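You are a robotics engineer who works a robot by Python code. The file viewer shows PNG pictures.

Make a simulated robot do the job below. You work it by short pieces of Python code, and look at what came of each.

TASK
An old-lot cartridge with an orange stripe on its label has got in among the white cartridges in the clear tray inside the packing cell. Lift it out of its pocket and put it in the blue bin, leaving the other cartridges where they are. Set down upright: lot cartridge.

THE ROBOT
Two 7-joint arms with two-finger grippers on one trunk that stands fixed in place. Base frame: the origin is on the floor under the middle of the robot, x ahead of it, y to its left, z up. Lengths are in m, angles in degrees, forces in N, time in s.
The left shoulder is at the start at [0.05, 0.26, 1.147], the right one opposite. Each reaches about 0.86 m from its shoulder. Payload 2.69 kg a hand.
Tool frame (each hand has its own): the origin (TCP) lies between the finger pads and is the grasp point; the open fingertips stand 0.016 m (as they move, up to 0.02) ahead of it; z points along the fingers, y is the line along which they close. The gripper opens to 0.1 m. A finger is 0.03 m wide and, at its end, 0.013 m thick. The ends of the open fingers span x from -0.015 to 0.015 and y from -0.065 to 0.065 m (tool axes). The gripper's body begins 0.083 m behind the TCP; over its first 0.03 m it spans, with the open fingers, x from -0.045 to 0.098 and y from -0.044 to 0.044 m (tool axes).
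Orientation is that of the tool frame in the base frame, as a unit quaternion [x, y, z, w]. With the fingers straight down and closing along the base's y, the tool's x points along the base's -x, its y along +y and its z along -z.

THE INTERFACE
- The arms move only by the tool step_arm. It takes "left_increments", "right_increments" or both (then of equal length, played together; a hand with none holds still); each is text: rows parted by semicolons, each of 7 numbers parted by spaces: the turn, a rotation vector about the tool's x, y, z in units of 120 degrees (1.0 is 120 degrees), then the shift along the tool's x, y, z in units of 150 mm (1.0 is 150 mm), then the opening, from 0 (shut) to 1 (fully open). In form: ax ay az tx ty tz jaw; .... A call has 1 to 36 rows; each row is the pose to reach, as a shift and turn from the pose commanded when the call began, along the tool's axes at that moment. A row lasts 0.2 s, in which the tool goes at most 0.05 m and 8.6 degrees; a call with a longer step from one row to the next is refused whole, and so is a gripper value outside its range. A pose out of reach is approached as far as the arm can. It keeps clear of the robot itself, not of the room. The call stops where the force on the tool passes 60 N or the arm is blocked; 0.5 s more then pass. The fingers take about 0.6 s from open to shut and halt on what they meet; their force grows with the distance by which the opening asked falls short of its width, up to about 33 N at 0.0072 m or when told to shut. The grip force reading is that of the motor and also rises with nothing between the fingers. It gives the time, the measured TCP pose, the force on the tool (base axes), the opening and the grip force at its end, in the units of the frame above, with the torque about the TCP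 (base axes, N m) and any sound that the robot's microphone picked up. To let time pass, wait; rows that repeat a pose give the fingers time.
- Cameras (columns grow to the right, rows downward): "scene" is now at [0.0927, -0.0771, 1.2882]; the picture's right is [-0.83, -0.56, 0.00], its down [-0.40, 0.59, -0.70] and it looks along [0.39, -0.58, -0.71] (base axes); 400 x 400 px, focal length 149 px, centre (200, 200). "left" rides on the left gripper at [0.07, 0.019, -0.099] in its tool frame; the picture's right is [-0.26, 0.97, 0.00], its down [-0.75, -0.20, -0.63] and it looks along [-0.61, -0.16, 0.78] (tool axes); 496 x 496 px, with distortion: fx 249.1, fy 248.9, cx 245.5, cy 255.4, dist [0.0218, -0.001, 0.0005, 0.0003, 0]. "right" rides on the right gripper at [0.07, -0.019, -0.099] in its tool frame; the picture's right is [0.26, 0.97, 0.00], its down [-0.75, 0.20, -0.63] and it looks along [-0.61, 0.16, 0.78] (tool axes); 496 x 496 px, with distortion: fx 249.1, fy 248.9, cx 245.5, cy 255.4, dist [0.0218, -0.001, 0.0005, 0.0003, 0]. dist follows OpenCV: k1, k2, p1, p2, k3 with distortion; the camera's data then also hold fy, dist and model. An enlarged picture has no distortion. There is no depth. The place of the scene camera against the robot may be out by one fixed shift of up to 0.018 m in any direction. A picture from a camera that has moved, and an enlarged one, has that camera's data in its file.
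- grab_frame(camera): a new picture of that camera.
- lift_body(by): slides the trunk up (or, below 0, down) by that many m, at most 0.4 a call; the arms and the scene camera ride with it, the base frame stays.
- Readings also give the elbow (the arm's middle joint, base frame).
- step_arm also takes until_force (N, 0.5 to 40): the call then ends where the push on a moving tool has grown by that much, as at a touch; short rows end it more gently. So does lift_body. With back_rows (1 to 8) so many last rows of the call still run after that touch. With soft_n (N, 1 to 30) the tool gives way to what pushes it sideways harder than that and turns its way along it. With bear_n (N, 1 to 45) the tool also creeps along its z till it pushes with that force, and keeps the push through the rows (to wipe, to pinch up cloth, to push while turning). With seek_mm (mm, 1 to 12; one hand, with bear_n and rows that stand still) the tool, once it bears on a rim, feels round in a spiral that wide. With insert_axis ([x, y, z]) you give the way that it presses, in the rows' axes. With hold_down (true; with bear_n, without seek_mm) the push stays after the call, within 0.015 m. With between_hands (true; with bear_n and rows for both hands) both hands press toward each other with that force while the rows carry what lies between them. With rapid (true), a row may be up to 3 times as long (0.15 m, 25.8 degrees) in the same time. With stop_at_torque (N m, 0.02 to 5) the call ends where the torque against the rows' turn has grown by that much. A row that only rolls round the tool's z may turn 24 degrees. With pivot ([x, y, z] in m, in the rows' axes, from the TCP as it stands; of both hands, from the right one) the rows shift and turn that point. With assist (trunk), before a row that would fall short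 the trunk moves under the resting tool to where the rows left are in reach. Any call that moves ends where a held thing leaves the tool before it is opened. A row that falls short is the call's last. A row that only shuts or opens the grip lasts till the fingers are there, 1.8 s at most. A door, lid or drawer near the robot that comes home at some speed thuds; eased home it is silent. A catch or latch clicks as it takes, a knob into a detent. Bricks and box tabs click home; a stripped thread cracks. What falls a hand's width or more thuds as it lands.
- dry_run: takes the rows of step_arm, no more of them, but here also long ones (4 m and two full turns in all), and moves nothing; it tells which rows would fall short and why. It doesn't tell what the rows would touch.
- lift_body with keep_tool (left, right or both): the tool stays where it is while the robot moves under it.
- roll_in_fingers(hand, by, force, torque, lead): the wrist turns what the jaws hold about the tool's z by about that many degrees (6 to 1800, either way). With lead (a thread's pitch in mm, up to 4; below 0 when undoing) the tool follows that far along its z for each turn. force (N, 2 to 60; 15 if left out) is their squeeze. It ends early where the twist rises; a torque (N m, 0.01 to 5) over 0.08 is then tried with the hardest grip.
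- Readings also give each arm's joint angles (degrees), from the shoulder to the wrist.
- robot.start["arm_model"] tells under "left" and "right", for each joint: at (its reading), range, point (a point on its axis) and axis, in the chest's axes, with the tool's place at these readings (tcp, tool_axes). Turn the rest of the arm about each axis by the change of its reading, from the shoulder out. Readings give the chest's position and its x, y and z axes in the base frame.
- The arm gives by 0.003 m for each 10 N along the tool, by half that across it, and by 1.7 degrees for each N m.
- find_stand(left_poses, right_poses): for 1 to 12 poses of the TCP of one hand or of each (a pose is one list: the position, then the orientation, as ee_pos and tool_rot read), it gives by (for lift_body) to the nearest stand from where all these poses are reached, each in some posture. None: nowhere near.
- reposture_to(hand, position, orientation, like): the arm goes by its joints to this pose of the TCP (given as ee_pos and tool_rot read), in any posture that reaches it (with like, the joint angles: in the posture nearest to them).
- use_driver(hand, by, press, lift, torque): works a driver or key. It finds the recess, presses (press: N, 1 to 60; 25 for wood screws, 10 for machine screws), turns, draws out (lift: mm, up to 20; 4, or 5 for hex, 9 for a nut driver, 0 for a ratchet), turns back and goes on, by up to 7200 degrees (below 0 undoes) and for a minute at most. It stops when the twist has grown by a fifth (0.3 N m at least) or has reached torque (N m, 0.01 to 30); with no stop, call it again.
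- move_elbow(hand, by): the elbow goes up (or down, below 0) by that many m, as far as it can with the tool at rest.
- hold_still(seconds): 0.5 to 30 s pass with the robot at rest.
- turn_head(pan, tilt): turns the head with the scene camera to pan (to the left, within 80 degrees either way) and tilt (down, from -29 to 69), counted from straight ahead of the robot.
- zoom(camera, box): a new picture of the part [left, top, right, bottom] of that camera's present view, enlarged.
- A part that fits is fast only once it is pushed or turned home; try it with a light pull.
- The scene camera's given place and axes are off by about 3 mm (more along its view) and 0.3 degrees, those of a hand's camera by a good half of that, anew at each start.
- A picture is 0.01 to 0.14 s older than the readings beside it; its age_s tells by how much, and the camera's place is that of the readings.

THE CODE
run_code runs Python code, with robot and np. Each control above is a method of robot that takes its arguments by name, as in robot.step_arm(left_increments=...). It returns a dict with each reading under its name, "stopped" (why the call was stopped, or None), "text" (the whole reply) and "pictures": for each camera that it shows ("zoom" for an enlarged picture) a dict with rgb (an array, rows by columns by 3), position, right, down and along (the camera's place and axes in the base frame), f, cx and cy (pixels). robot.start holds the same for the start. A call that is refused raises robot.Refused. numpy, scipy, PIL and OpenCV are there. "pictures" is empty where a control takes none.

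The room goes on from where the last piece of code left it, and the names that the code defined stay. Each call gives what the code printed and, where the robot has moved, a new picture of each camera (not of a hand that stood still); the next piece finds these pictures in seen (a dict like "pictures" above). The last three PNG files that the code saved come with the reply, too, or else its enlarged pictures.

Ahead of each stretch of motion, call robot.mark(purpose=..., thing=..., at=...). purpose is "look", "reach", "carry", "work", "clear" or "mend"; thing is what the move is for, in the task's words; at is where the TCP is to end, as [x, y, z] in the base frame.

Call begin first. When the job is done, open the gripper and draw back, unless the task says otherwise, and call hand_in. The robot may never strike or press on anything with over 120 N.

Request:
begin()

```text
The code runs in /workdir/runs/start0.
time: 0.0
left_ee_pos: [0.4437, -0.0466, 1.0666]
left_tool_rot: [0.0, 1.0, 0.0, -0.001]
left_contact_force: [0.0, -0.1, 0.3]
left_moment: [0.0, -0.02, 0.0]
left_gripper_width: 0.0998
left_gripper_force: 0.1
left_joint angles: [105.8, 4.0, -87.6, 82.9, -74.7, 95.3, -100.1]
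left_elbow: [0.3664, 0.2632, 1.2417]
right_ee_pos: [0.2881, -0.4264, 1.1284]
right_tool_rot: [-0.001, 1.0, 0.0, 0.0]
right_contact_force: [-0.4, -0.3, 0.1]
right_moment: [0.02, -0.03, -0.03]
right_gripper_width: 0.0999
right_gripper_force: 0.2
right_joint angles: [30.2, 104.5, -0.3, 123.3, -61.5, 107.4, -146.2]
right_elbow: [0.0277, -0.583, 1.2294]
trunk travel left (down, up): [-0.205, 0.118]
chest position: [-0.0004, 0.0004, 1.1473]
chest axes: [[1.0, 0.0, 0.0], [0.0, 1.0, 0.0], [0.0, 0.0, 1.0]]
head pan, tilt: [-55.7, 45.6]
at 0 s; pictures: scene, right, left
```

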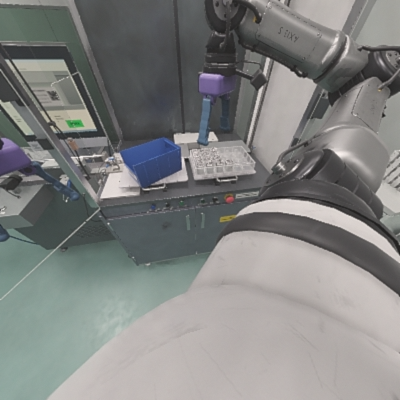

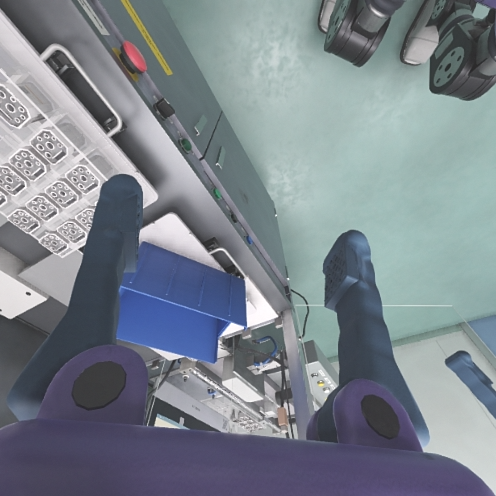

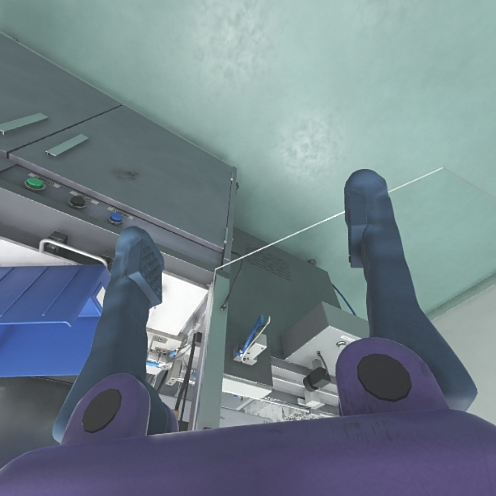

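```python
from PIL import Image
import cv2
print(robot.start.keys())
for k,v in robot.start['pictures'].items():
    print(k, {a:b for a,b in v.items() if a!='rgb'})
print(robot.start['arm_model'])
z=robot.zoom(camera='scene', box=[100,110,270,230])
p=z['pictures']['zoom']; print({a:b for a,b in p.items() if a!='rgb'}, p['rgb'].shape)
z2=robot.zoom(camera='scene', box=[185,125,260,200])
z3=robot.zoom(camera='right', box=[0,60,200,260])
```

```text
dict_keys(['stopped', 'text', 'time', 'left_ee_pos', 'left_tool_rot', 'left_contact_force', 'left_moment', 'left_gripper_width', 'left_gripper_force', 'left_joint angles', 'left_elbow', 'right_ee_pos', 'right_tool_rot', 'right_contact_force', 'right_moment', 'right_gripper_width', 'right_gripper_force', 'right_joint angles', 'right_elbow', 'trunk travel left (down, up)', 'chest position', 'chest axes', 'head pan, tilt', 'pictures', 'arm_model'])
scene {'position': array([ 0.0927, -0.0771,  1.2882]), 'right': array([-0.8259, -0.5639,  0.    ]), 'down': array([-0.403 ,  0.5902, -0.6995]), 'along': array([ 0.3944, -0.5777, -0.7146]), 'f': 149.2, 'cx': 200.0, 'cy': 200.0, 'age_s': 0.097}
right {'position': array([ 0.2189, -0.4444,  1.2283]), 'right': array([-2.598e-01,  9.657e-01, -9.000e-04]), 'down': array([0.7495, 0.2022, 0.6304]), 'along': array([ 0.6089,  0.1631, -0.7763]), 'f': 249.1, 'cx': 245.5, 'cy': 255.4, 'fy': 248.9, 'dist': array([ 0.0218, -0.001 ,  0.0005,  0.0003,  0.    ]), 'model': 'radial', 'age_s': 0.106}
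left {'position': array([ 0.3733, -0.0277,  1.164 ]), 'right': array([2.580e-01, 9.662e-01, 7.000e-04]), 'down': array([ 0.7505, -0.2009,  0.6296]), 'along': array([ 0.6084, -0.1619, -0.7769]), 'f': 249.1, 'cx': 245.5, 'cy': 255.4, 'fy': 248.9, 'dist': array([ 0.0218, -0.001 ,  0.0005,  0.0003,  0.    ]), 'model': 'radial', 'age_s': 0.091}
{'left': {'at': [105.82, 4.03, -87.61, 82.9, -74.71, 95.29, -100.07], 'range': [[-66.0, 170.0], [-23.0, 147.0], [-147.0, 147.0], [2.0, 144.0], [-164.0, 164.0], [-115.0, 115.0], [-172.0, 172.0]], 'point': [[0.05, 0.1914, 0.0], [0.05, 0.26, 0.0], [0.145, 0.267, 0.0269], [0.3678, 0.2633, 0.0909], [0.4046, 0.1668, 0.1056], [0.4426, -0.0466, 0.1257], [0.4426, -0.0466, 0.0707]], 'axis': [[0.0, -1.0, 0.0], [-0.2725, 0.0, 0.9621], [-0.9598, -0.0703, -0.2719], [0.2751, -0.0415, -0.9605], [-0.1745, 0.9803, -0.0924], [0.9845, 0.1753, -0.0001], [0.0, 0.0002, 1.0]], 'slides': [False, False, False, False, False, False, False], 'tcp': [0.4426, -0.0466, -0.0793], 'tool_axes': [[-1.0, -0.0004, 0.0], [-0.0004, 1.0, -0.0002], [0.0, -0.0002, -1.0]]}, 'right': {'at': [30.21, 104.51, -0.25, 123.32, -61.55, 107.37, -146.22], 'range': [[-66.0, 170.0], [-23.0, 147.0], [-147.0, 147.0], [2.0, 144.0], [-164.0, 164.0], [-115.0, 115.0], [-172.0, 172.0]], 'point': [[0.05, -0.1914, 0.0], [0.05, -0.26, 0.0], [0.0375, -0.3558, 0.0214], [0.0257, -0.5795, 0.0814], [0.1144, -0.5413, 0.1211], [0.287, -0.4258, 0.186], [0.287, -0.4259, 0.131]], 'axis': [[0.0, -1.0, 0.0], [-0.8642, 0.0, -0.5031], [-0.126, -0.9681, 0.2165], [-0.4833, 0.2505, 0.8389], [0.7932, 0.5308, 0.2985], [-0.556, 0.8312, -0.0005], [0.0003, -0.0005, -1.0]], 'slides': [False, False, False, False, False, False, False], 'tcp': [0.287, -0.4259, -0.019], 'tool_axes': [[-1.0, 0.0, -0.0003], [0.0, 1.0, -0.0005],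 [0.0003, -0.0005, -1.0]]}}
{'position': array([ 0.0927, -0.0771,  1.2882]), 'right': array([-0.8259, -0.5639,  0.    ]), 'down': array([-0.403 ,  0.5902, -0.6995]), 'along': array([ 0.3944, -0.5777, -0.7146]), 'f': 351.1, 'cx': 235.3, 'cy': 270.6, 'age_s': 0.097} (400, 400, 3)
at 0 s; pictures: 002_zoom.png, 003_zoom.png, 004_zoom.png
```

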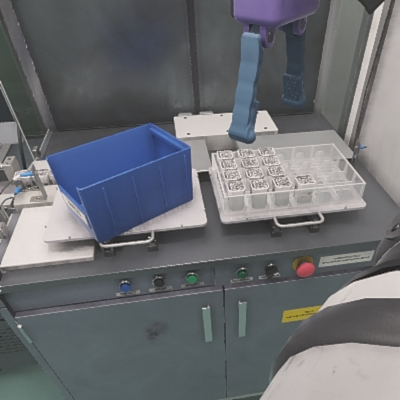

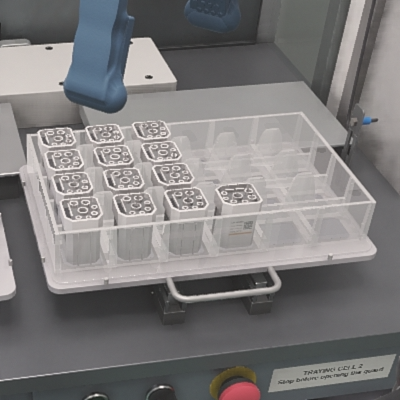

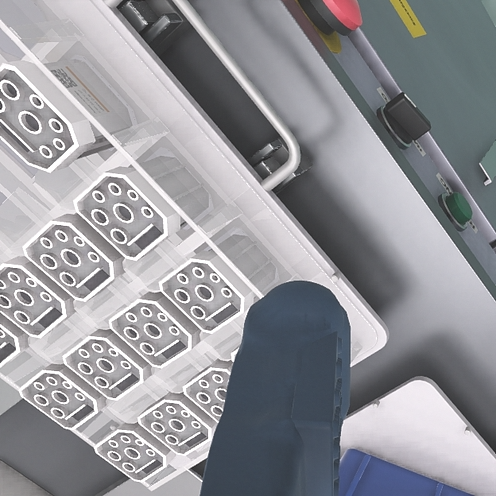

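```python
Z={}
def zm(name,cam,box):
    z=robot.zoom(camera=cam, box=box); p=z['pictures']['zoom']; Z[name]=p
    im=Image.fromarray(p['rgb']); im=im.resize((im.width*2,im.height*2),Image.BICUBIC); im.save(name+'.png')
    print(name,{a:b for a,b in p.items() if a!='rgb'}, p['rgb'].shape)
    return p
zm('s_c','scene',[212,150,242,180])
zm('r_c','right',[0,70,80,150])
zm('s_b','scene',[110,125,195,210])
```

```text
s_c {'position': array([ 0.0927, -0.0771,  1.2882]), 'right': array([-0.8259, -0.5639,  0.    ]), 'down': array([-0.403 ,  0.5902, -0.6995]), 'along': array([ 0.3944, -0.5777, -0.7146]), 'f': 1989.3, 'cx': -160.0, 'cy': 666.7, 'age_s': 0.097} (400, 400, 3)
r_c {'position': array([ 0.2189, -0.4444,  1.2283]), 'right': array([-2.598e-01,  9.657e-01, -9.000e-04]), 'down': array([0.7495, 0.2022, 0.6304]), 'along': array([ 0.6089,  0.1631, -0.7763]), 'f': 1567.8, 'cx': 1515.7, 'cy': 1146.7, 'age_s': 0.106} (496, 496, 3)
s_b {'position': array([ 0.0927, -0.0771,  1.2882]), 'right': array([-0.8259, -0.5639,  0.    ]), 'down': array([-0.403 ,  0.5902, -0.6995]), 'along': array([ 0.3944, -0.5777, -0.7146]), 'f': 702.1, 'cx': 423.5, 'cy': 352.9, 'age_s': 0.097} (400, 400, 3)
at 0 s; pictures: s_c.png, r_c.png, s_b.png
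```

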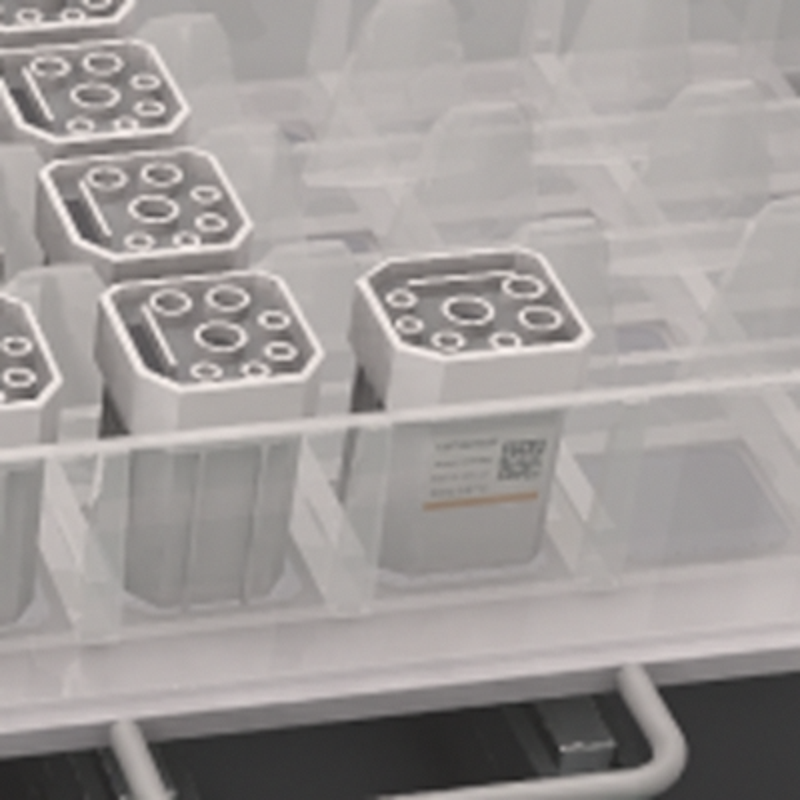

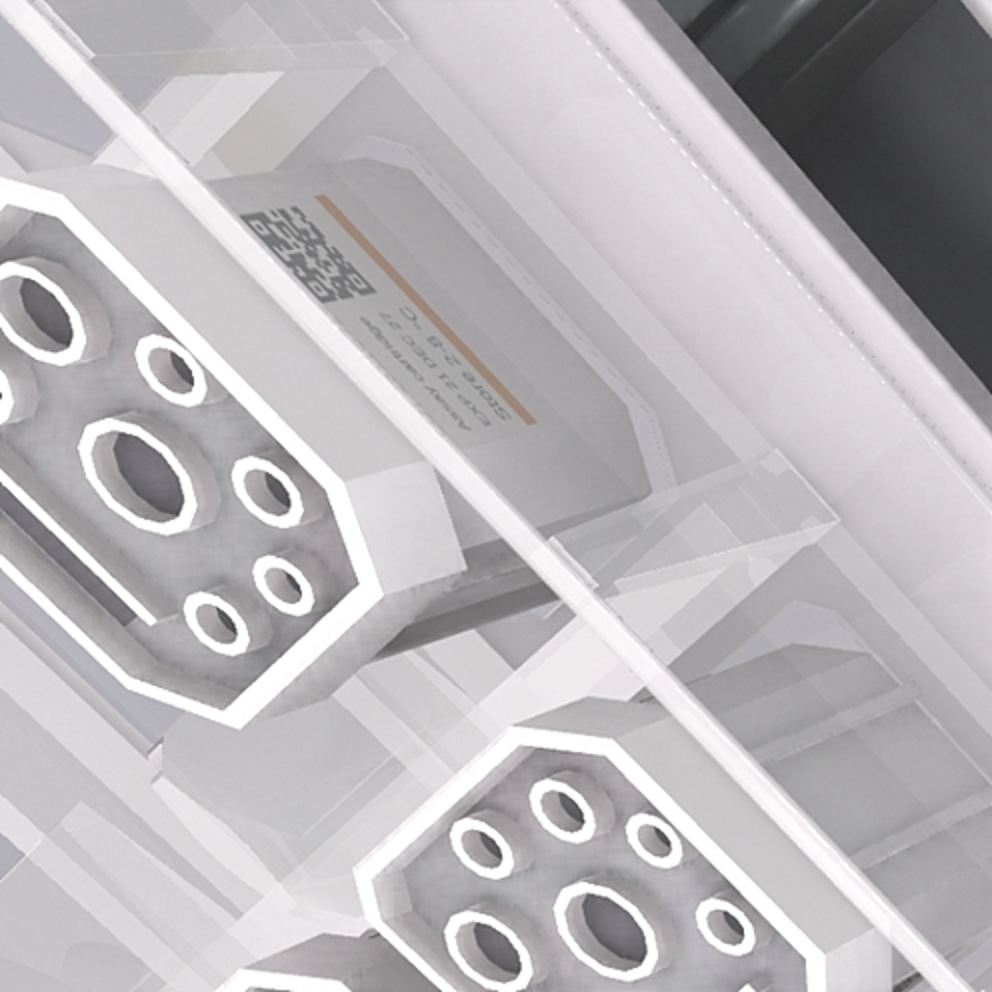

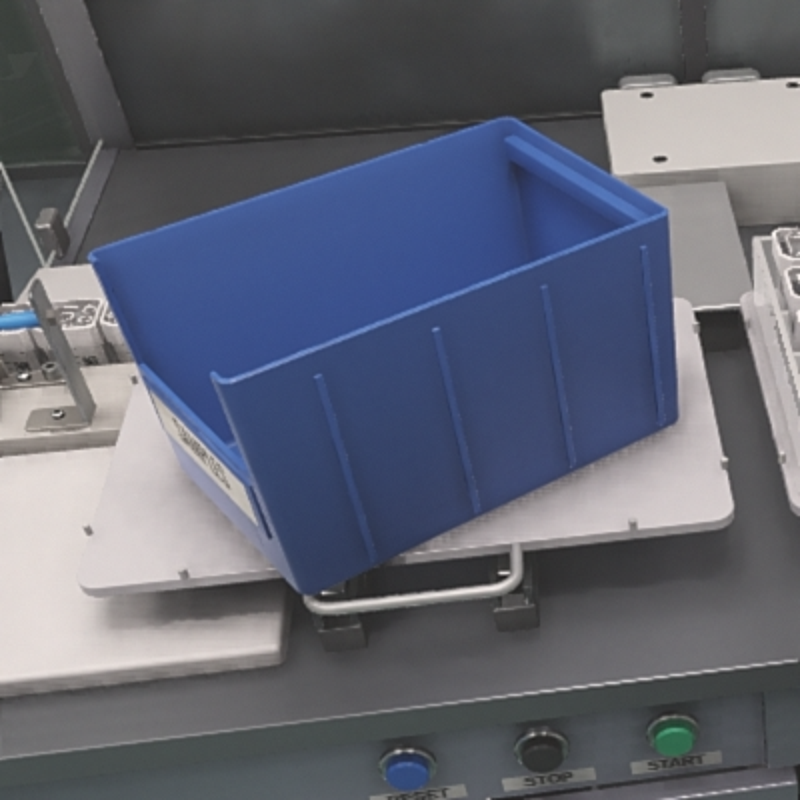

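```python
zm('r_t','right',[0,80,170,250])
zm('r_b','right',[105,210,285,390])
zm('l_b','left',[0,160,230,390])
```

```text
r_t {'position': array([ 0.2189, -0.4444,  1.2283]), 'right': array([-2.598e-01,  9.657e-01, -9.000e-04]), 'down': array([0.7495, 0.2022, 0.6304]), 'along': array([ 0.6089,  0.1631, -0.7763]), 'f': 734.1, 'cx': 713.1, 'cy': 511.8, 'age_s': 0.106} (496, 496, 3)
r_b {'position': array([ 0.2189, -0.4444,  1.2283]), 'right': array([-2.598e-01,  9.657e-01, -9.000e-04]), 'down': array([0.7495, 0.2022, 0.6304]), 'along': array([ 0.6089,  0.1631, -0.7763]), 'f': 689.6, 'cx': 386.4, 'cy': 125.6, 'age_s': 0.106} (496, 496, 3)
l_b {'position': array([ 0.3733, -0.0277,  1.164 ]), 'right': array([2.580e-01, 9.662e-01, 7.000e-04]), 'down': array([ 0.7505, -0.2009,  0.6296]), 'along': array([ 0.6084, -0.1619, -0.7769]), 'f': 539.5, 'cx': 525.6, 'cy': 206.1, 'age_s': 0.091} (496, 496, 3)
at 0 s; pictures: r_t.png, r_b.png, l_b.png
```

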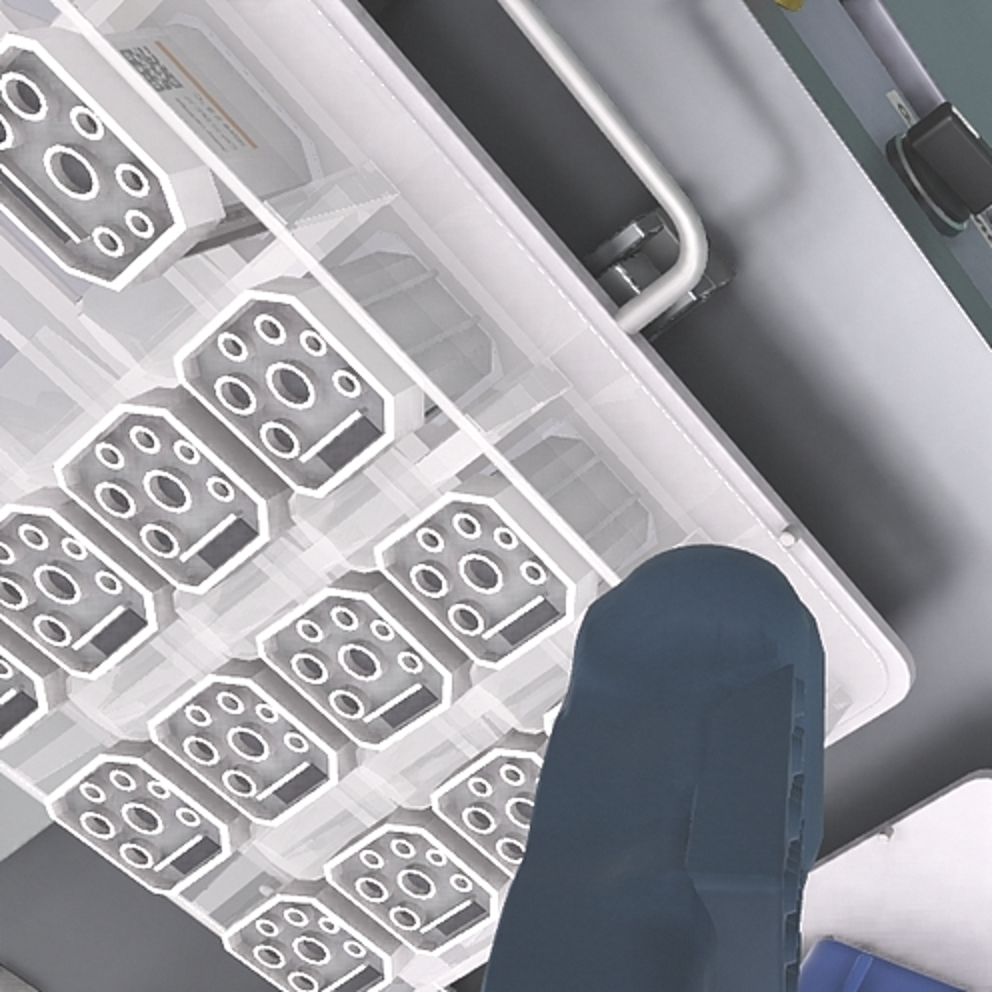

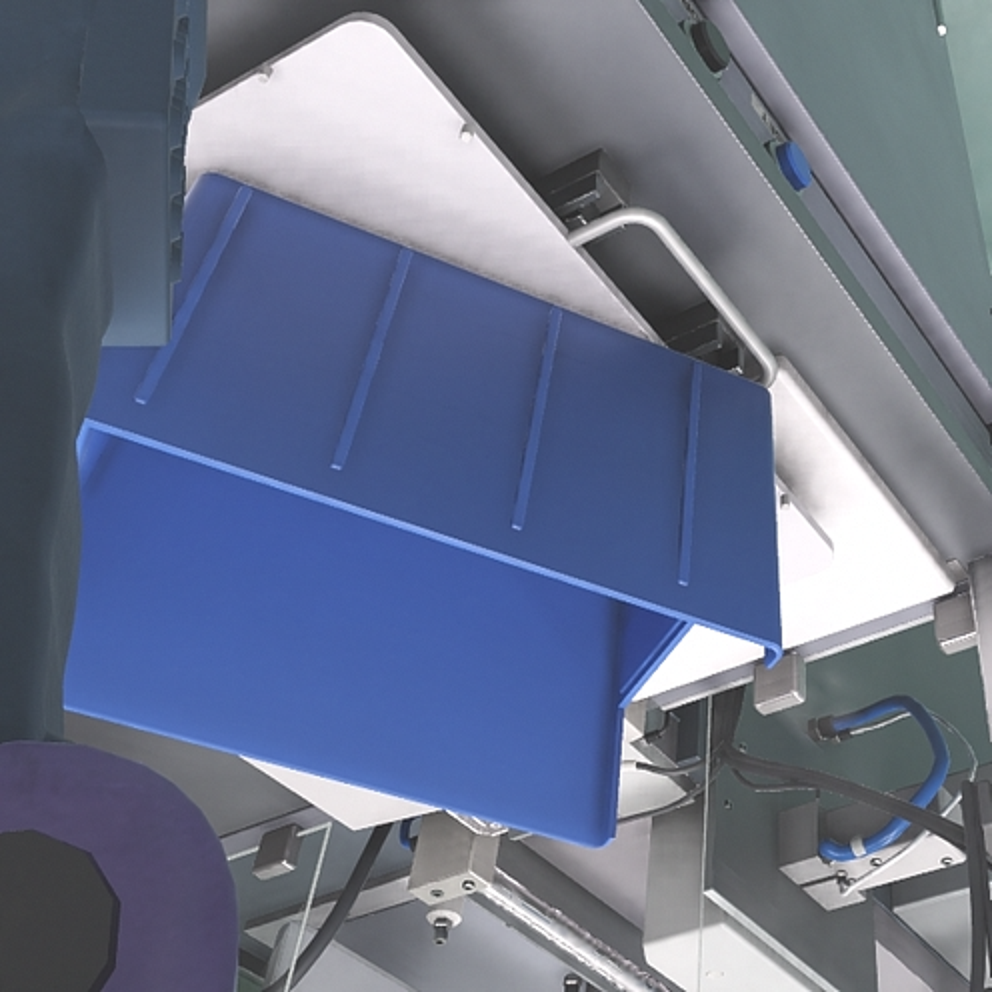

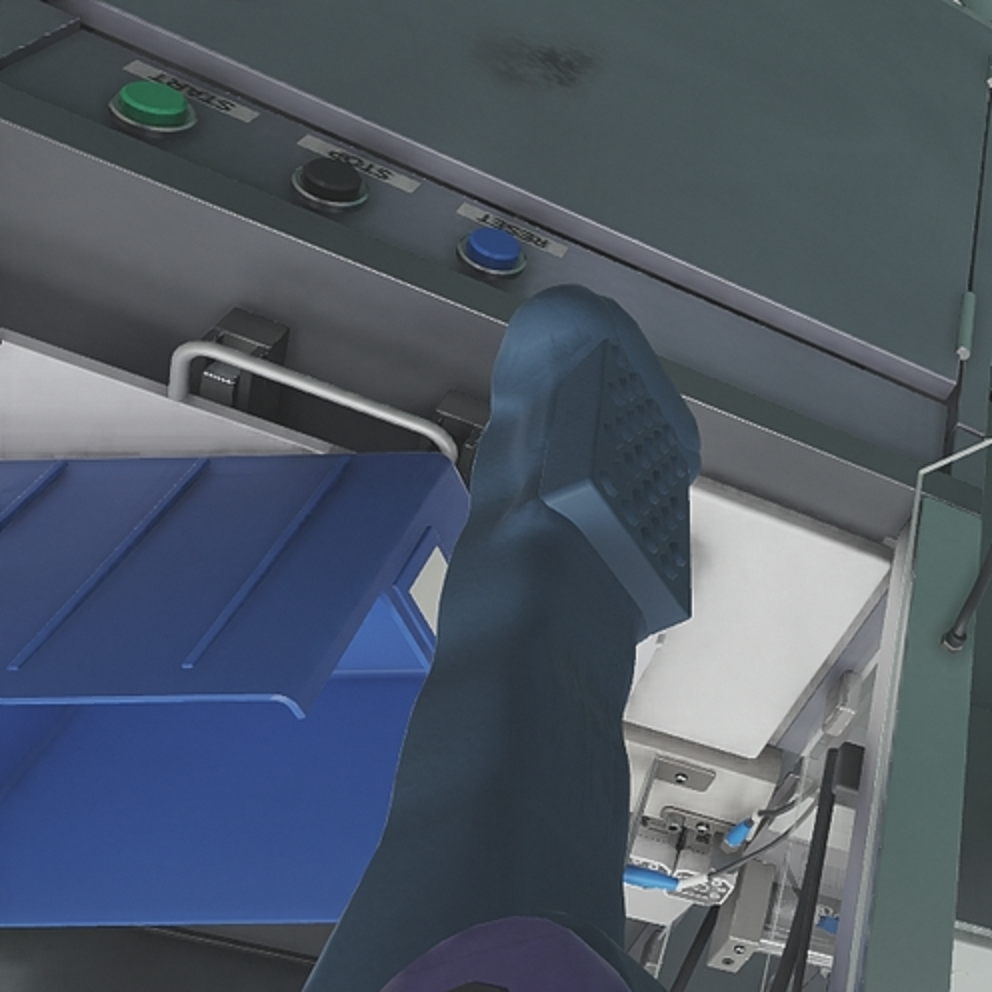

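```python
zm('s_t','scene',[185,130,260,205])
zm('s_all','scene',[0,0,300,300])
zm('s_p','scene',[140,165,240,265])
```

```text
s_t {'position': array([ 0.0927, -0.0771,  1.2882]), 'right': array([-0.8259, -0.5639,  0.    ]), 'down': array([-0.403 ,  0.5902, -0.6995]), 'along': array([ 0.3944, -0.5777, -0.7146]), 'f': 795.7, 'cx': 80.0, 'cy': 373.3, 'age_s': 0.097} (400, 400, 3)
s_all {'position': array([ 0.0927, -0.0771,  1.2882]), 'right': array([-0.8259, -0.5639,  0.    ]), 'down': array([-0.403 ,  0.5902, -0.6995]), 'along': array([ 0.3944, -0.5777, -0.7146]), 'f': 198.9, 'cx': 266.7, 'cy': 266.7, 'age_s': 0.097} (400, 400, 3)
s_p {'position': array([ 0.0927, -0.0771,  1.2882]), 'right': array([-0.8259, -0.5639,  0.    ]), 'down': array([-0.403 ,  0.5902, -0.6995]), 'along': array([ 0.3944, -0.5777, -0.7146]), 'f': 596.8, 'cx': 240.0, 'cy': 140.0, 'age_s': 0.097} (400, 400, 3)
at 0 s; pictures: s_t.png, s_all.png, s_p.png
```

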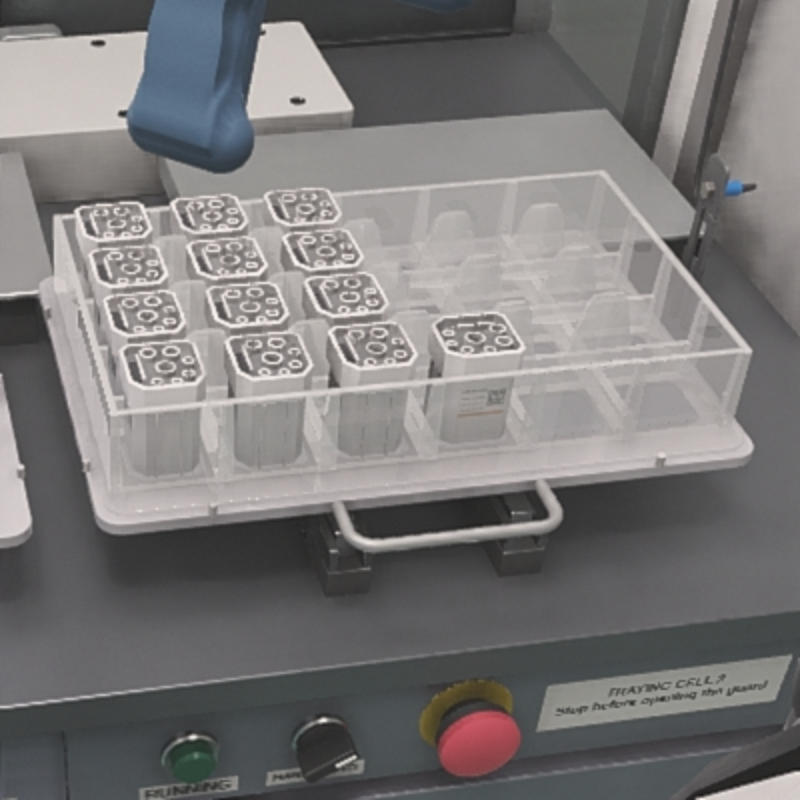

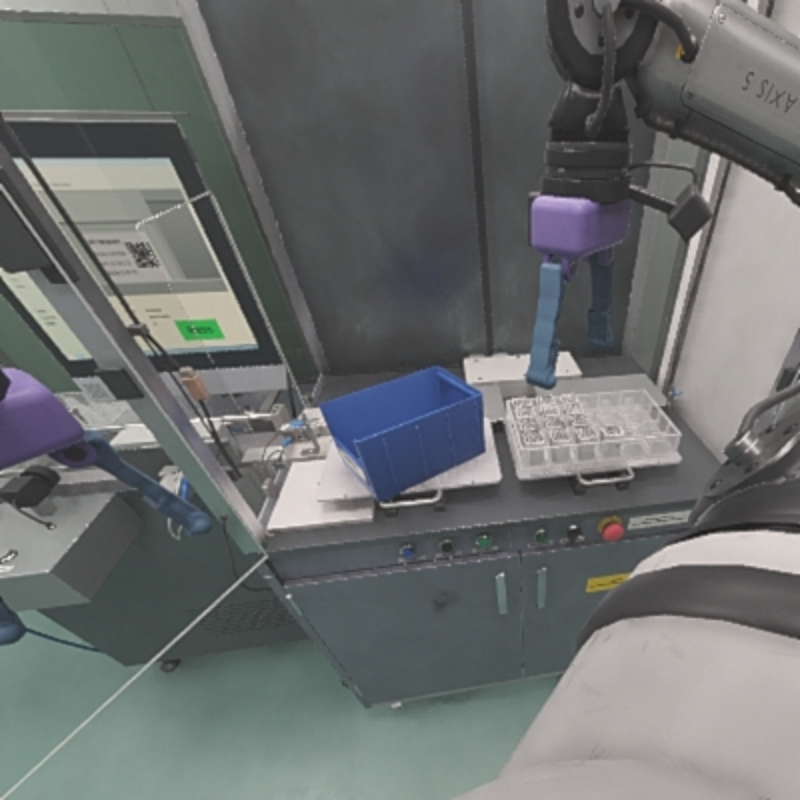

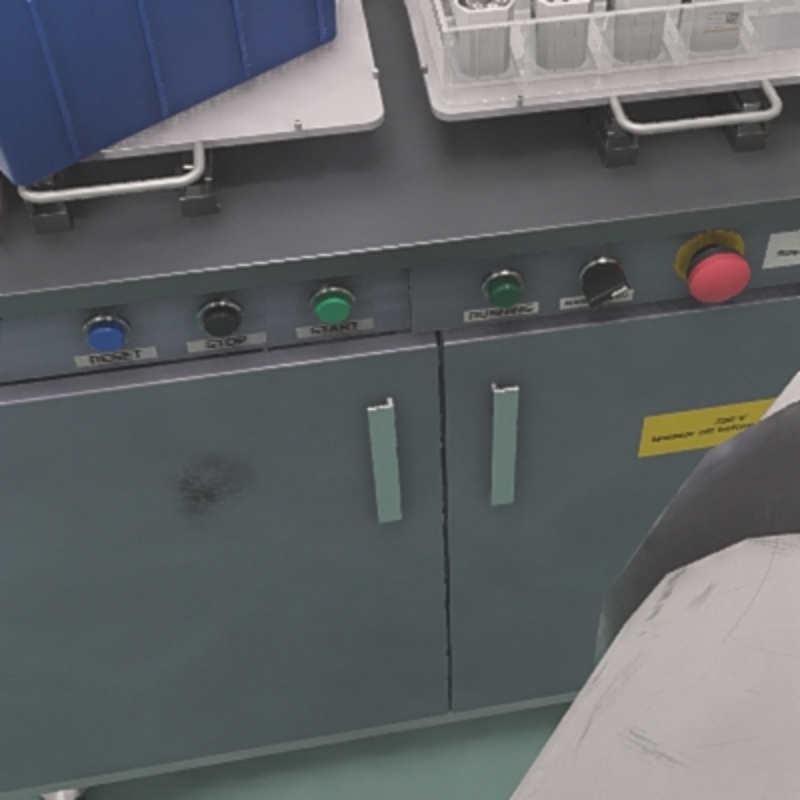

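```python
from scipy.optimize import least_squares
from scipy.spatial.transform import Rotation as R
def ray(p,u,v,s=2):
    u=u/s; v=v/s
    d=p['along']+p['right']*(u-p['cx'])/p['f']+p['down']*(v-p['cy'])/p.get('fy',p['f'])
    return p['position'].copy(), d/np.linalg.norm(d)
def proj(p,X,s=2,off=0):
    d=np.asarray(X)-p['position']-off
    z=d@p['along']
    return np.stack([(d@p['right']/z*p['f']+p['cx'])*s,(d@p['down']/z*p.get('fy',p['f'])+p['cy'])*s],-1)
soff=np.zeros(3)
def tri(obs,so=None):
    so=soff if so is None else so
    A=np.zeros((3,3));b=np.zeros(3);rs=[]
    for n,u,v in obs:
        o,d=ray(Z[n],u,v)
        if n[0]=='s': o=o+so
        M=np.eye(3)-np.outer(d,d);A+=M;b+=M@o;rs.append((o,M))
    X=np.linalg.solve(A,b)
    return X,np.concatenate([M@(X-o) for o,M in rs])
def onz(n,u,v,z):
    o,d=ray(Z[n],u,v)
    if n[0]=='s': o=o+soff
    return o+d*(z-o[2])/d[2]
L={'rib1t':[('s_b',320,377),('r_b',683,582),('l_b',188,666)],
'rib2t':[('s_b',437,330),('r_b',517,527),('l_b',13,668)],
'rib3t':[('s_b',545,287),('r_b',337,466)],
'rib4t':[('s_b',644,248),('r_b',140,402)],
'rib1b':[('s_b',373,562),('r_b',698,364),('l_b',345,461)],
'rib2b':[('s_b',477,513),('r_b',556,309),('l_b',204,461)],
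'rib3b':[('s_b',573,467),('r_b',406,251),('l_b',60,463)],
'blue':[('s_b',408,775),('r_b',797,164),('l_b',494,245)],
'green':[('s_b',674,740),('l_b',153,100)],
'tgt':[('s_c',467,311),('r_c',138,477)],
'nb':[('s_c',221,336),('r_c',606,930)],
'nb2':[('s_t',272,357),('r_t',482,573)],
'nb_r2':[('s_c',154,208),('r_t',168,490)],
'nb2_r4':[('s_t',211,214),('r_t',142,818)],
'pin1':[('s_t',213,508),('r_t',788,540)],
'pin2':[('s_b',633,522),('r_b',466,135)],
'strL':[('s_c',424,507),('r_c',533,421)],
'strR':[('s_c',537,495),('r_c',320,196)],
}
res=least_squares(lambda so:np.concatenate([tri(o,so)[1] for o in L.values()]+[so*0.03]),np.zeros(3))
print(res.x)
for so in (np.zeros(3),res.x):
  print('---')
  for k,o in L.items():
    X,r=tri(o,so);print(k,X.round(4),np.abs(r).max().round(4))
soff=res.x
```

```text
[ 0.00119729  0.00752555 -0.00828154]
---
rib1t [ 0.5793 -0.3794  0.9472] 0.0063
rib2t [ 0.5655 -0.4356  0.9473] 0.0065
rib3t [ 0.5421 -0.4884  0.9584] 0.0008
rib4t [ 0.5286 -0.5428  0.9588] 0.0004
rib1b [ 0.5792 -0.3781  0.8455] 0.0048
rib2b [ 0.5662 -0.4352  0.844 ] 0.0055
rib3b [ 0.5521 -0.4916  0.8444] 0.0057
blue [ 0.5533 -0.3439  0.7366] 0.0053
green [ 0.4558 -0.444   0.7335] 0.0047
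tgt [ 0.3372 -0.6884  0.8993] 0.0012
nb [ 0.3693 -0.6545  0.9002] 0.0008
nb2 [ 0.4029 -0.62    0.9011] 0.0003
nb_r2 [ 0.3999 -0.6842  0.9019] 0.0005
nb2_r4 [ 0.494 -0.711  0.904] 0.0004
pin1 [ 0.4002 -0.5686  0.8508] 0.0008
pin2 [ 0.4935 -0.4756  0.8517] 0.0004
strL [ 0.3331 -0.6724  0.8674] 0.0011
strR [ 0.3179 -0.6884  0.867 ] 0.0013
---
rib1t [ 0.5808 -0.3769  0.9436] 0.0029
rib2t [ 0.567  -0.4333  0.9436] 0.003
rib3t [ 0.5559 -0.4908  0.9438] 0.001
rib4t [ 0.5437 -0.5483  0.9427] 0.0012
rib1b [ 0.5808 -0.3758  0.8413] 0.0024
rib2b [ 0.5678 -0.4331  0.8398] 0.0029
rib3b [ 0.5538 -0.4898  0.8401] 0.0031
blue [ 0.5549 -0.3416  0.7317] 0.0033
green [ 0.4526 -0.4333  0.738 ] 0.0013
tgt [ 0.3472 -0.7062  0.875 ] 0.0
nb [ 0.3806 -0.6694  0.8768] 0.0003
nb2 [ 0.4152 -0.6318  0.879 ] 0.0003
nb_r2 [ 0.4138 -0.7023  0.8773] 0.0004
nb2_r4 [ 0.5135 -0.7309  0.8796] 0.0004
pin1 [ 0.4105 -0.5755  0.8296] 0.0008
pin2 [ 0.5051 -0.4772  0.8339] 0.0006
strL [ 0.342  -0.6873  0.8435] 0.0
strR [ 0.326  -0.7043  0.8428] 0.0002
at 0 s; pictures: none, as the robot has not moved
```

```python
def camcorr(p,dx,dr):
    q=dict(p); Rm=R.from_rotvec(dr).as_matrix()
    q['position']=p['position']+dx
    for k in ('right','down','along'): q[k]=Rm@p[k]
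    return q
names=list(L)
X0=np.array([tri(L[k])[0] for k in names])
def f(x,ret=False):
    c={'s':x[0:6],'r':x[6:12],'l':x[12:18]}
    X=x[18:].reshape(-1,3); r=[]
    for k,P in zip(names,X):
        for n,u,v in L[k]:
            q=camcorr(Z[n],c[n[0]][:3],c[n[0]][3:])
            r+=list((proj(q,P)-[u,v])/2.0)
    r+=list(c['s'][:3]/0.009)+list(c['s'][3:]/np.radians(0.25))
    for h in 'rl': r+=list(c[h][:3]/0.0015)+list(c[h][3:]/np.radians(0.15))
    D=dict(zip(names,X))
    for grp in (['rib1t','rib2t','rib3t','rib4t'],['tgt','nb','nb2','nb_r2','nb2_r4'],['pin1','pin2']):
        zs=np.array([D[g][2] for g in grp]); r+=list((zs-zs.mean())/0.0005)
    return D if ret else np.array(r)
res=least_squares(f,np.r_[np.zeros(18),X0.ravel()],x_scale=0.01)
print(res.cost); print(res.x[:18].reshape(3,6).round(4))
D=f(res.x,True)
for k in D: print(k,D[k].round(4))
cov=np.linalg.inv(res.jac.T@res.jac); i=18+3*names.index('tgt'); print(np.sqrt(np.diag(cov))[i:i+3])
print(res.fun.round(1))
```

```text
9.452119303581373
[[ 0.0004  0.0082 -0.0048 -0.0011  0.0051  0.0007]
 [-0.0011  0.0001 -0.0017  0.0004  0.0021 -0.0001]
 [ 0.001  -0.0003  0.0018 -0.0019 -0.0021  0.0014]]
rib1t [ 0.5809 -0.3772  0.9436]
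rib2t [ 0.5672 -0.4337  0.9437]
rib3t [ 0.5533 -0.4904  0.9438]
rib4t [ 0.5403 -0.5472  0.9437]
rib1b [ 0.5806 -0.3766  0.8413]
rib2b [ 0.5676 -0.4339  0.84  ]
rib3b [ 0.5535 -0.4906  0.8405]
blue [ 0.5548 -0.3426  0.7308]
green [ 0.4559 -0.4402  0.732 ]
tgt [ 0.3419 -0.6987  0.8827]
nb [ 0.3754 -0.6639  0.8829]
nb2 [ 0.4105 -0.6284  0.8829]
nb_r2 [ 0.4082 -0.6964  0.883 ]
nb2_r4 [ 0.5077 -0.7262  0.8829]
pin1 [ 0.4059 -0.5728  0.8346]
pin2 [ 0.5019 -0.4768  0.8347]
strL [ 0.3373 -0.6816  0.8501]
strR [ 0.3215 -0.698   0.8498]
[0.00160329 0.0033247  0.00284209]
[-0.6  0.5 -0.1 -0.2 -0.4  0.4 -0.4  0.5  0.  -0.4 -0.2  0.6 -0.3  0.4
 -0.2 -0.1 -0.4 -0.2 -0.1 -0.3  0.3 -0.9 -0.   0.4  0.4 -0.9  0.3 -0.5
  0.2 -0.   0.3 -0.1  0.4 -0.6  0.2 -0.2  0.3  0.1  0.3  0.4  0.1  0.1
 -0.1  0.3 -0.   0.2 -0.1  0.1  0.2 -0.7  0.2 -0.1  0.1 -0.   0.   0.1
  0.1  0.6 -0.1  0.2  0.   0.4 -0.2  0.3  0.3  1.  -0.2  0.4 -0.5 -0.7
  0.2 -0.4 -0.1  0.4 -0.2 -0.  -0.  -0.  -0.  -0.  -0.1 -0.  -0.  -0.
  0.   0.9 -0.5 -0.3  1.2  0.2 -0.7  0.1 -1.1  0.1  0.8 -0.   0.7 -0.2
  1.2 -0.7 -0.8  0.5 -0.2 -0.1  0.2  0.1 -0.4 -0.1  0.1  0.2  0.1 -0.1
  0.1]
at 0 s; pictures: none, as the robot has not moved
```

```python
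cc={'s':res.x[0:6],'r':res.x[6:12],'l':res.x[12:18]}
Z0=dict(Z)
for n in list(Z): Z[n]=camcorr(Z0[n],cc[n[0]][:3],cc[n[0]][3:])
soff=np.zeros(3)
T=D['tgt'].copy()
eu=D['nb2']-D['tgt'];eu[2]=0;eu/=np.linalg.norm(eu); print('row dir',np.degrees(np.arctan2(eu[1],eu[0])))
ev=D['nb2_r4']-D['nb2'];ev[2]=0;print('pitch',np.linalg.norm(ev)/3);ev/=np.linalg.norm(ev); print('depth dir',np.degrees(np.arctan2(ev[1],ev[0])))
a=np.radians(45.2); eu=np.array([np.cos(a),np.sin(a),0]); ev=np.array([np.sin(a),-np.cos(a),0])
def uv(P): d=P-T; return np.array([d@eu,d@ev,P[2]]).round(4)
print('outline r')
for p in [(60,194),(340,480),(383,594),(238,727),(128,685)]: print(uv(onz('r_c',*p,T[2])))
print('outline s')
for p in [(357,280),(392,257),(528,248),(551,260),(594,330),(578,345),(425,358),(388,341)]: print(uv(onz('s_c',*p,T[2])))
print('nb outline')
for p in [(512,727),(614,738),(355,872),(368,925),(825,955)]: print(uv(onz('r_c',*p,T[2])))
# tray front wall top edge: line in both views
for z in (0.86,0.865,0.87,0.875,0.88,0.885):
    print(z,[uv(onz('r_c',*p,z))[1] for p in [(0,5),(560,575),(950,975)]],[uv(onz('s_c',*p,z))[1] for p in [(0,455),(400,417),(800,378)]])
print('tray corners')
for z in (0.87,0.875,0.88):
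  print([uv(onz('s_t',*p,z)) for p in [(112,413),(751,350),(604,172),(55,216)]])
print([uv(onz('s_t',*p,0.831)) for p in [(112,497),(735,428)]])
print('bin')
print(tri([('s_b',226,381),('r_b',780,648),('l_b',290,698)]))
print(tri([('s_b',92,256),('r_b',606,845)]))
print(tri([('s_b',667,210),('r_b',85,422)]))
for p in [(226,381),(92,256),(507,117),(667,210)]: print(onz('s_b',*p,0.954).round(4))
```

```text
row dir 45.70308867432165
pitch 0.04594274507104618
depth dir -45.19744239908993
outline r
[-0.0166 -0.0166  0.8827]
[ 0.0099 -0.0165  0.8827]
[ 0.0178 -0.0106  0.8827]
[0.0176 0.0134 0.8827]
[0.0099 0.0191 0.8827]
outline s
[0.0172 0.0139 0.8827]
[0.0081 0.0207 0.8827]
[-0.0187  0.0191  0.8827]
[-0.0216  0.0141  0.8827]
[-0.0211 -0.011   0.8827]
[-0.0164 -0.0154  0.8827]
[ 0.0131 -0.0145  0.8827]
[ 0.018  -0.0077  0.8827]
nb outline
[ 0.0315 -0.0104  0.8827]
[ 0.0372 -0.0183  0.8827]
[0.0317 0.0165 0.8827]
[0.0355 0.0204 0.8827]
[ 0.0613 -0.0182  0.8827]
0.86 [np.float64(-0.0103), np.float64(-0.0114), np.float64(-0.012)] [np.float64(0.002), np.float64(0.0007), np.float64(-0.0003)]
0.865 [np.float64(-0.0138), np.float64(-0.0149), np.float64(-0.0155)] [np.float64(-0.0054), np.float64(-0.0066), np.float64(-0.0076)]
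0.87 [np.float64(-0.0173), np.float64(-0.0184), np.float64(-0.019)] [np.float64(-0.0127), np.float64(-0.014), np.float64(-0.0149)]
0.875 [np.float64(-0.0208), np.float64(-0.0219), np.float64(-0.0224)] [np.float64(-0.0201), np.float64(-0.0213), np.float64(-0.0222)]
0.88 [np.float64(-0.0243), np.float64(-0.0253), np.float64(-0.0259)] [np.float64(-0.0274), np.float64(-0.0286), np.float64(-0.0295)]
0.885 [np.float64(-0.0278), np.float64(-0.0288), np.float64(-0.0294)] [np.float64(-0.0348), np.float64(-0.036), np.float64(-0.0369)]
tray corners
[array([ 0.1754, -0.0122,  0.87  ]), array([-0.1357, -0.0153,  0.87  ]), array([-0.1361,  0.1721,  0.87  ]), array([0.1744, 0.1765, 0.87  ])]
[array([ 0.1765, -0.0196,  0.875 ]), array([-0.1308, -0.0227,  0.875 ]), array([-0.1312,  0.1625,  0.875 ]), array([0.1756, 0.1669, 0.875 ])]
[array([ 0.1777, -0.0269,  0.88  ]), array([-0.1259, -0.03  ,  0.88  ]), array([-0.1262,  0.1529,  0.88  ]), array([0.1767, 0.1572, 0.88  ])]
[array([ 0.1778, -0.023 ,  0.831 ]), array([-0.1347, -0.0234,  0.831 ])]
bin
(array([ 0.59308604, -0.34138033,  0.95481323]), array([-0.00020853,  0.00098107, -0.00113778,  0.00032809, -0.00034434,
        0.00032136, -0.00011956, -0.00063673,  0.00081643]))
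(array([ 0.72774401, -0.37358752,  0.95799242]), array([ 3.51439114e-06,  1.51769923e-07,  6.71192159e-06, -3.51439114e-06,
       -1.51769923e-07, -6.71192159e-06]))
(array([ 0.52897348, -0.55438194,  0.963898  ]), array([ 1.92583312e-04,  3.09468966e-05,  2.15451206e-04, -1.92583312e-04,
       -3.09468966e-05, -2.15451206e-04]))
[ 0.5963 -0.344   0.954 ]
[ 0.7355 -0.3773  0.954 ]
[ 0.6842 -0.6033  0.954 ]
[ 0.542  -0.5691  0.954 ]
at 0 s; pictures: none, as the robot has not moved
```

```python
zm('s_f','scene',[190,95,245,150])
zm('r_f1','right',[70,160,200,290])
zm('r_f2','right',[295,215,405,325])
```

```text
s_f {'position': array([ 0.0927, -0.0771,  1.2882]), 'right': array([-0.8259, -0.5639,  0.    ]), 'down': array([-0.403 ,  0.5902, -0.6995]), 'along': array([ 0.3944, -0.5777, -0.7146]), 'f': 1085.1, 'cx': 72.7, 'cy': 763.6, 'age_s': 0.097} (400, 400, 3)
r_f1 {'position': array([ 0.2189, -0.4444,  1.2283]), 'right': array([-2.598e-01,  9.657e-01, -9.000e-04]), 'down': array([0.7495, 0.2022, 0.6304]), 'along': array([ 0.6089,  0.1631, -0.7763]), 'f': 951.9, 'cx': 666.6, 'cy': 363.8, 'age_s': 0.106} (496, 496, 3)
r_f2 {'position': array([ 0.2189, -0.4444,  1.2283]), 'right': array([-2.598e-01,  9.657e-01, -9.000e-04]), 'down': array([0.7495, 0.2022, 0.6304]), 'along': array([ 0.6089,  0.1631, -0.7763]), 'f': 1124.7, 'cx': -220.4, 'cy': 182.2, 'age_s': 0.106} (496, 496, 3)
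at 0 s; pictures: s_f.png, r_f1.png, r_f2.png
```

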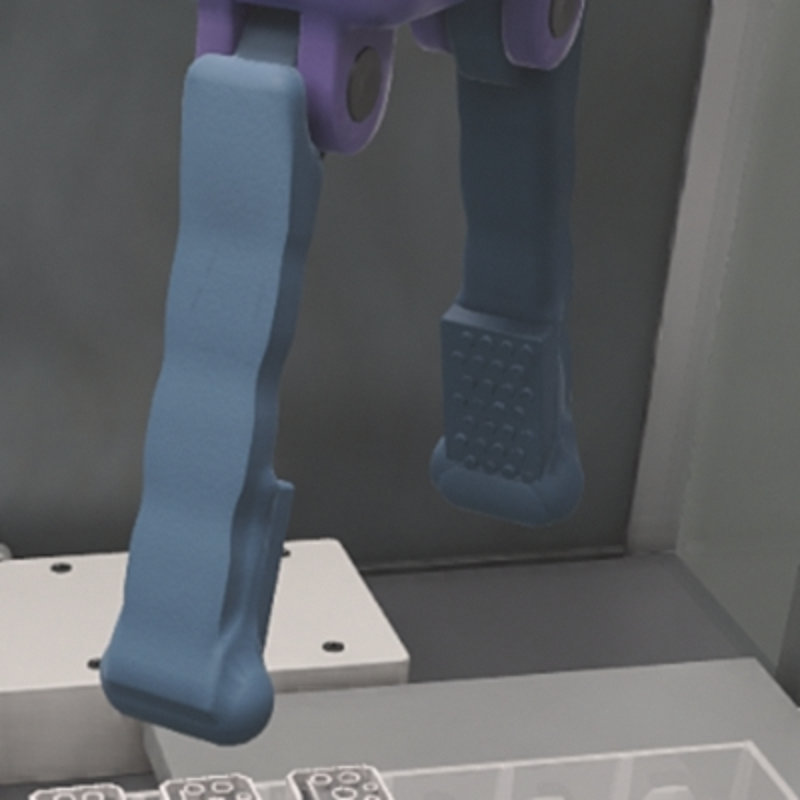

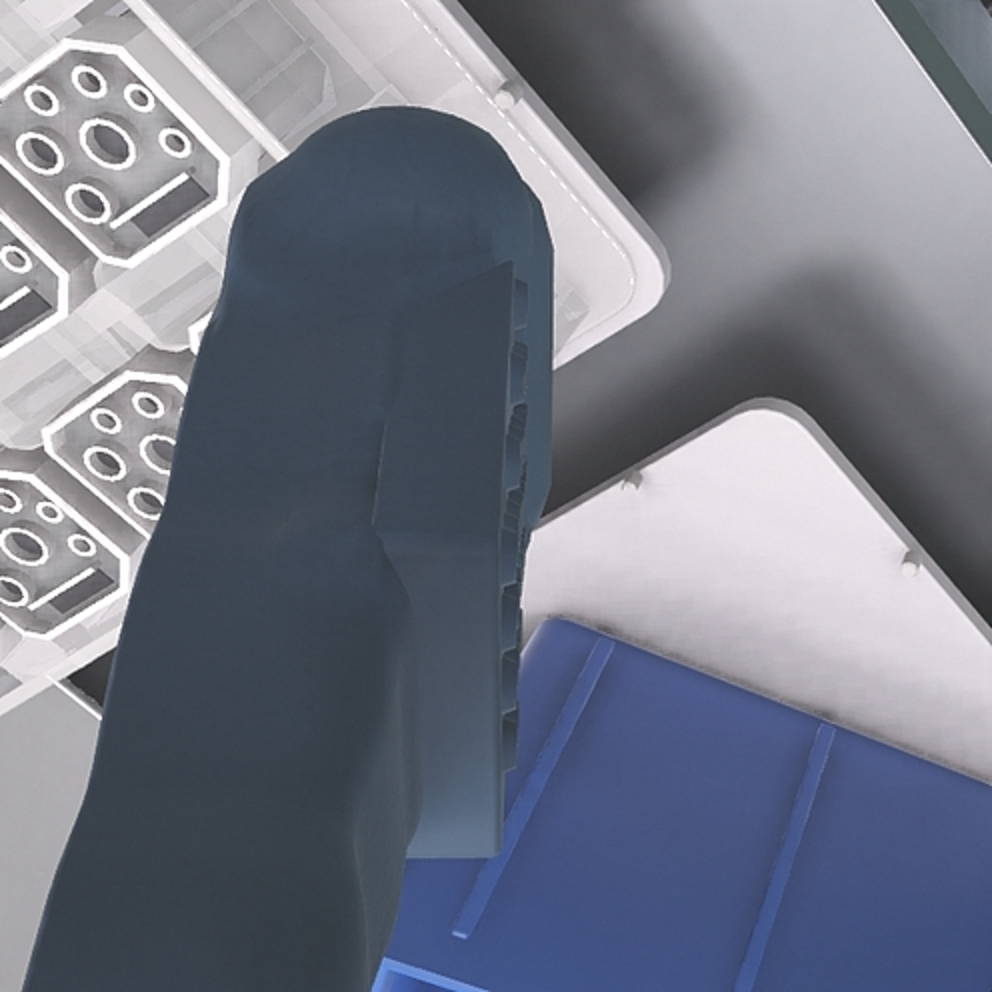

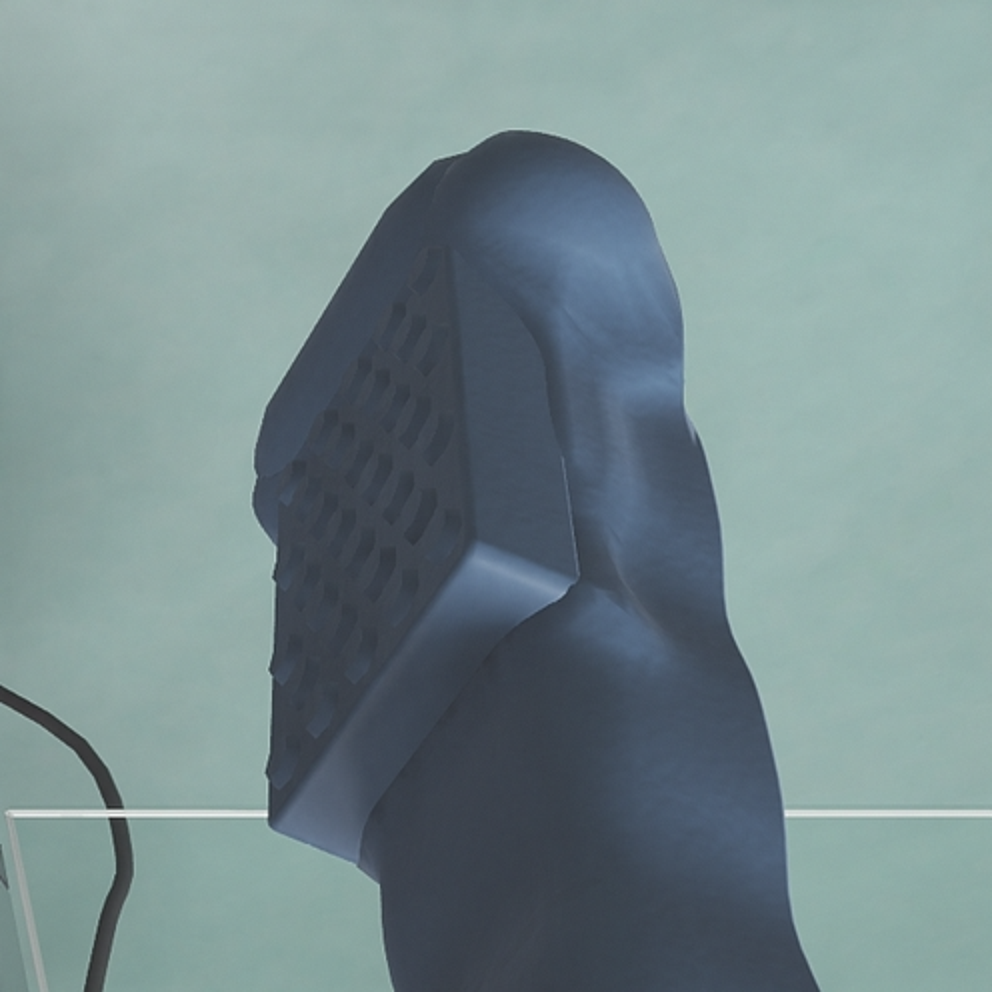

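```python
zm('s_e','scene',[222,142,258,178])
zm('s_lf','scene',[0,150,100,250])
zm('l_f','left',[310,160,430,280])
```

```text
s_e {'position': array([ 0.0927, -0.0771,  1.2882]), 'right': array([-0.8259, -0.5639,  0.    ]), 'down': array([-0.403 ,  0.5902, -0.6995]), 'along': array([ 0.3944, -0.5777, -0.7146]), 'f': 1657.7, 'cx': -244.4, 'cy': 644.4, 'age_s': 0.097} (400, 400, 3)
s_lf {'position': array([ 0.0927, -0.0771,  1.2882]), 'right': array([-0.8259, -0.5639,  0.    ]), 'down': array([-0.403 ,  0.5902, -0.6995]), 'along': array([ 0.3944, -0.5777, -0.7146]), 'f': 596.8, 'cx': 800.0, 'cy': 200.0, 'age_s': 0.097} (400, 400, 3)
l_f {'position': array([ 0.3733, -0.0277,  1.164 ]), 'right': array([2.580e-01, 9.662e-01, 7.000e-04]), 'down': array([ 0.7505, -0.2009,  0.6296]), 'along': array([ 0.6084, -0.1619, -0.7769]), 'f': 1032.5, 'cx': -263.0, 'cy': 394.2, 'age_s': 0.091} (496, 496, 3)
at 0 s; pictures: s_e.png, s_lf.png, l_f.png
```

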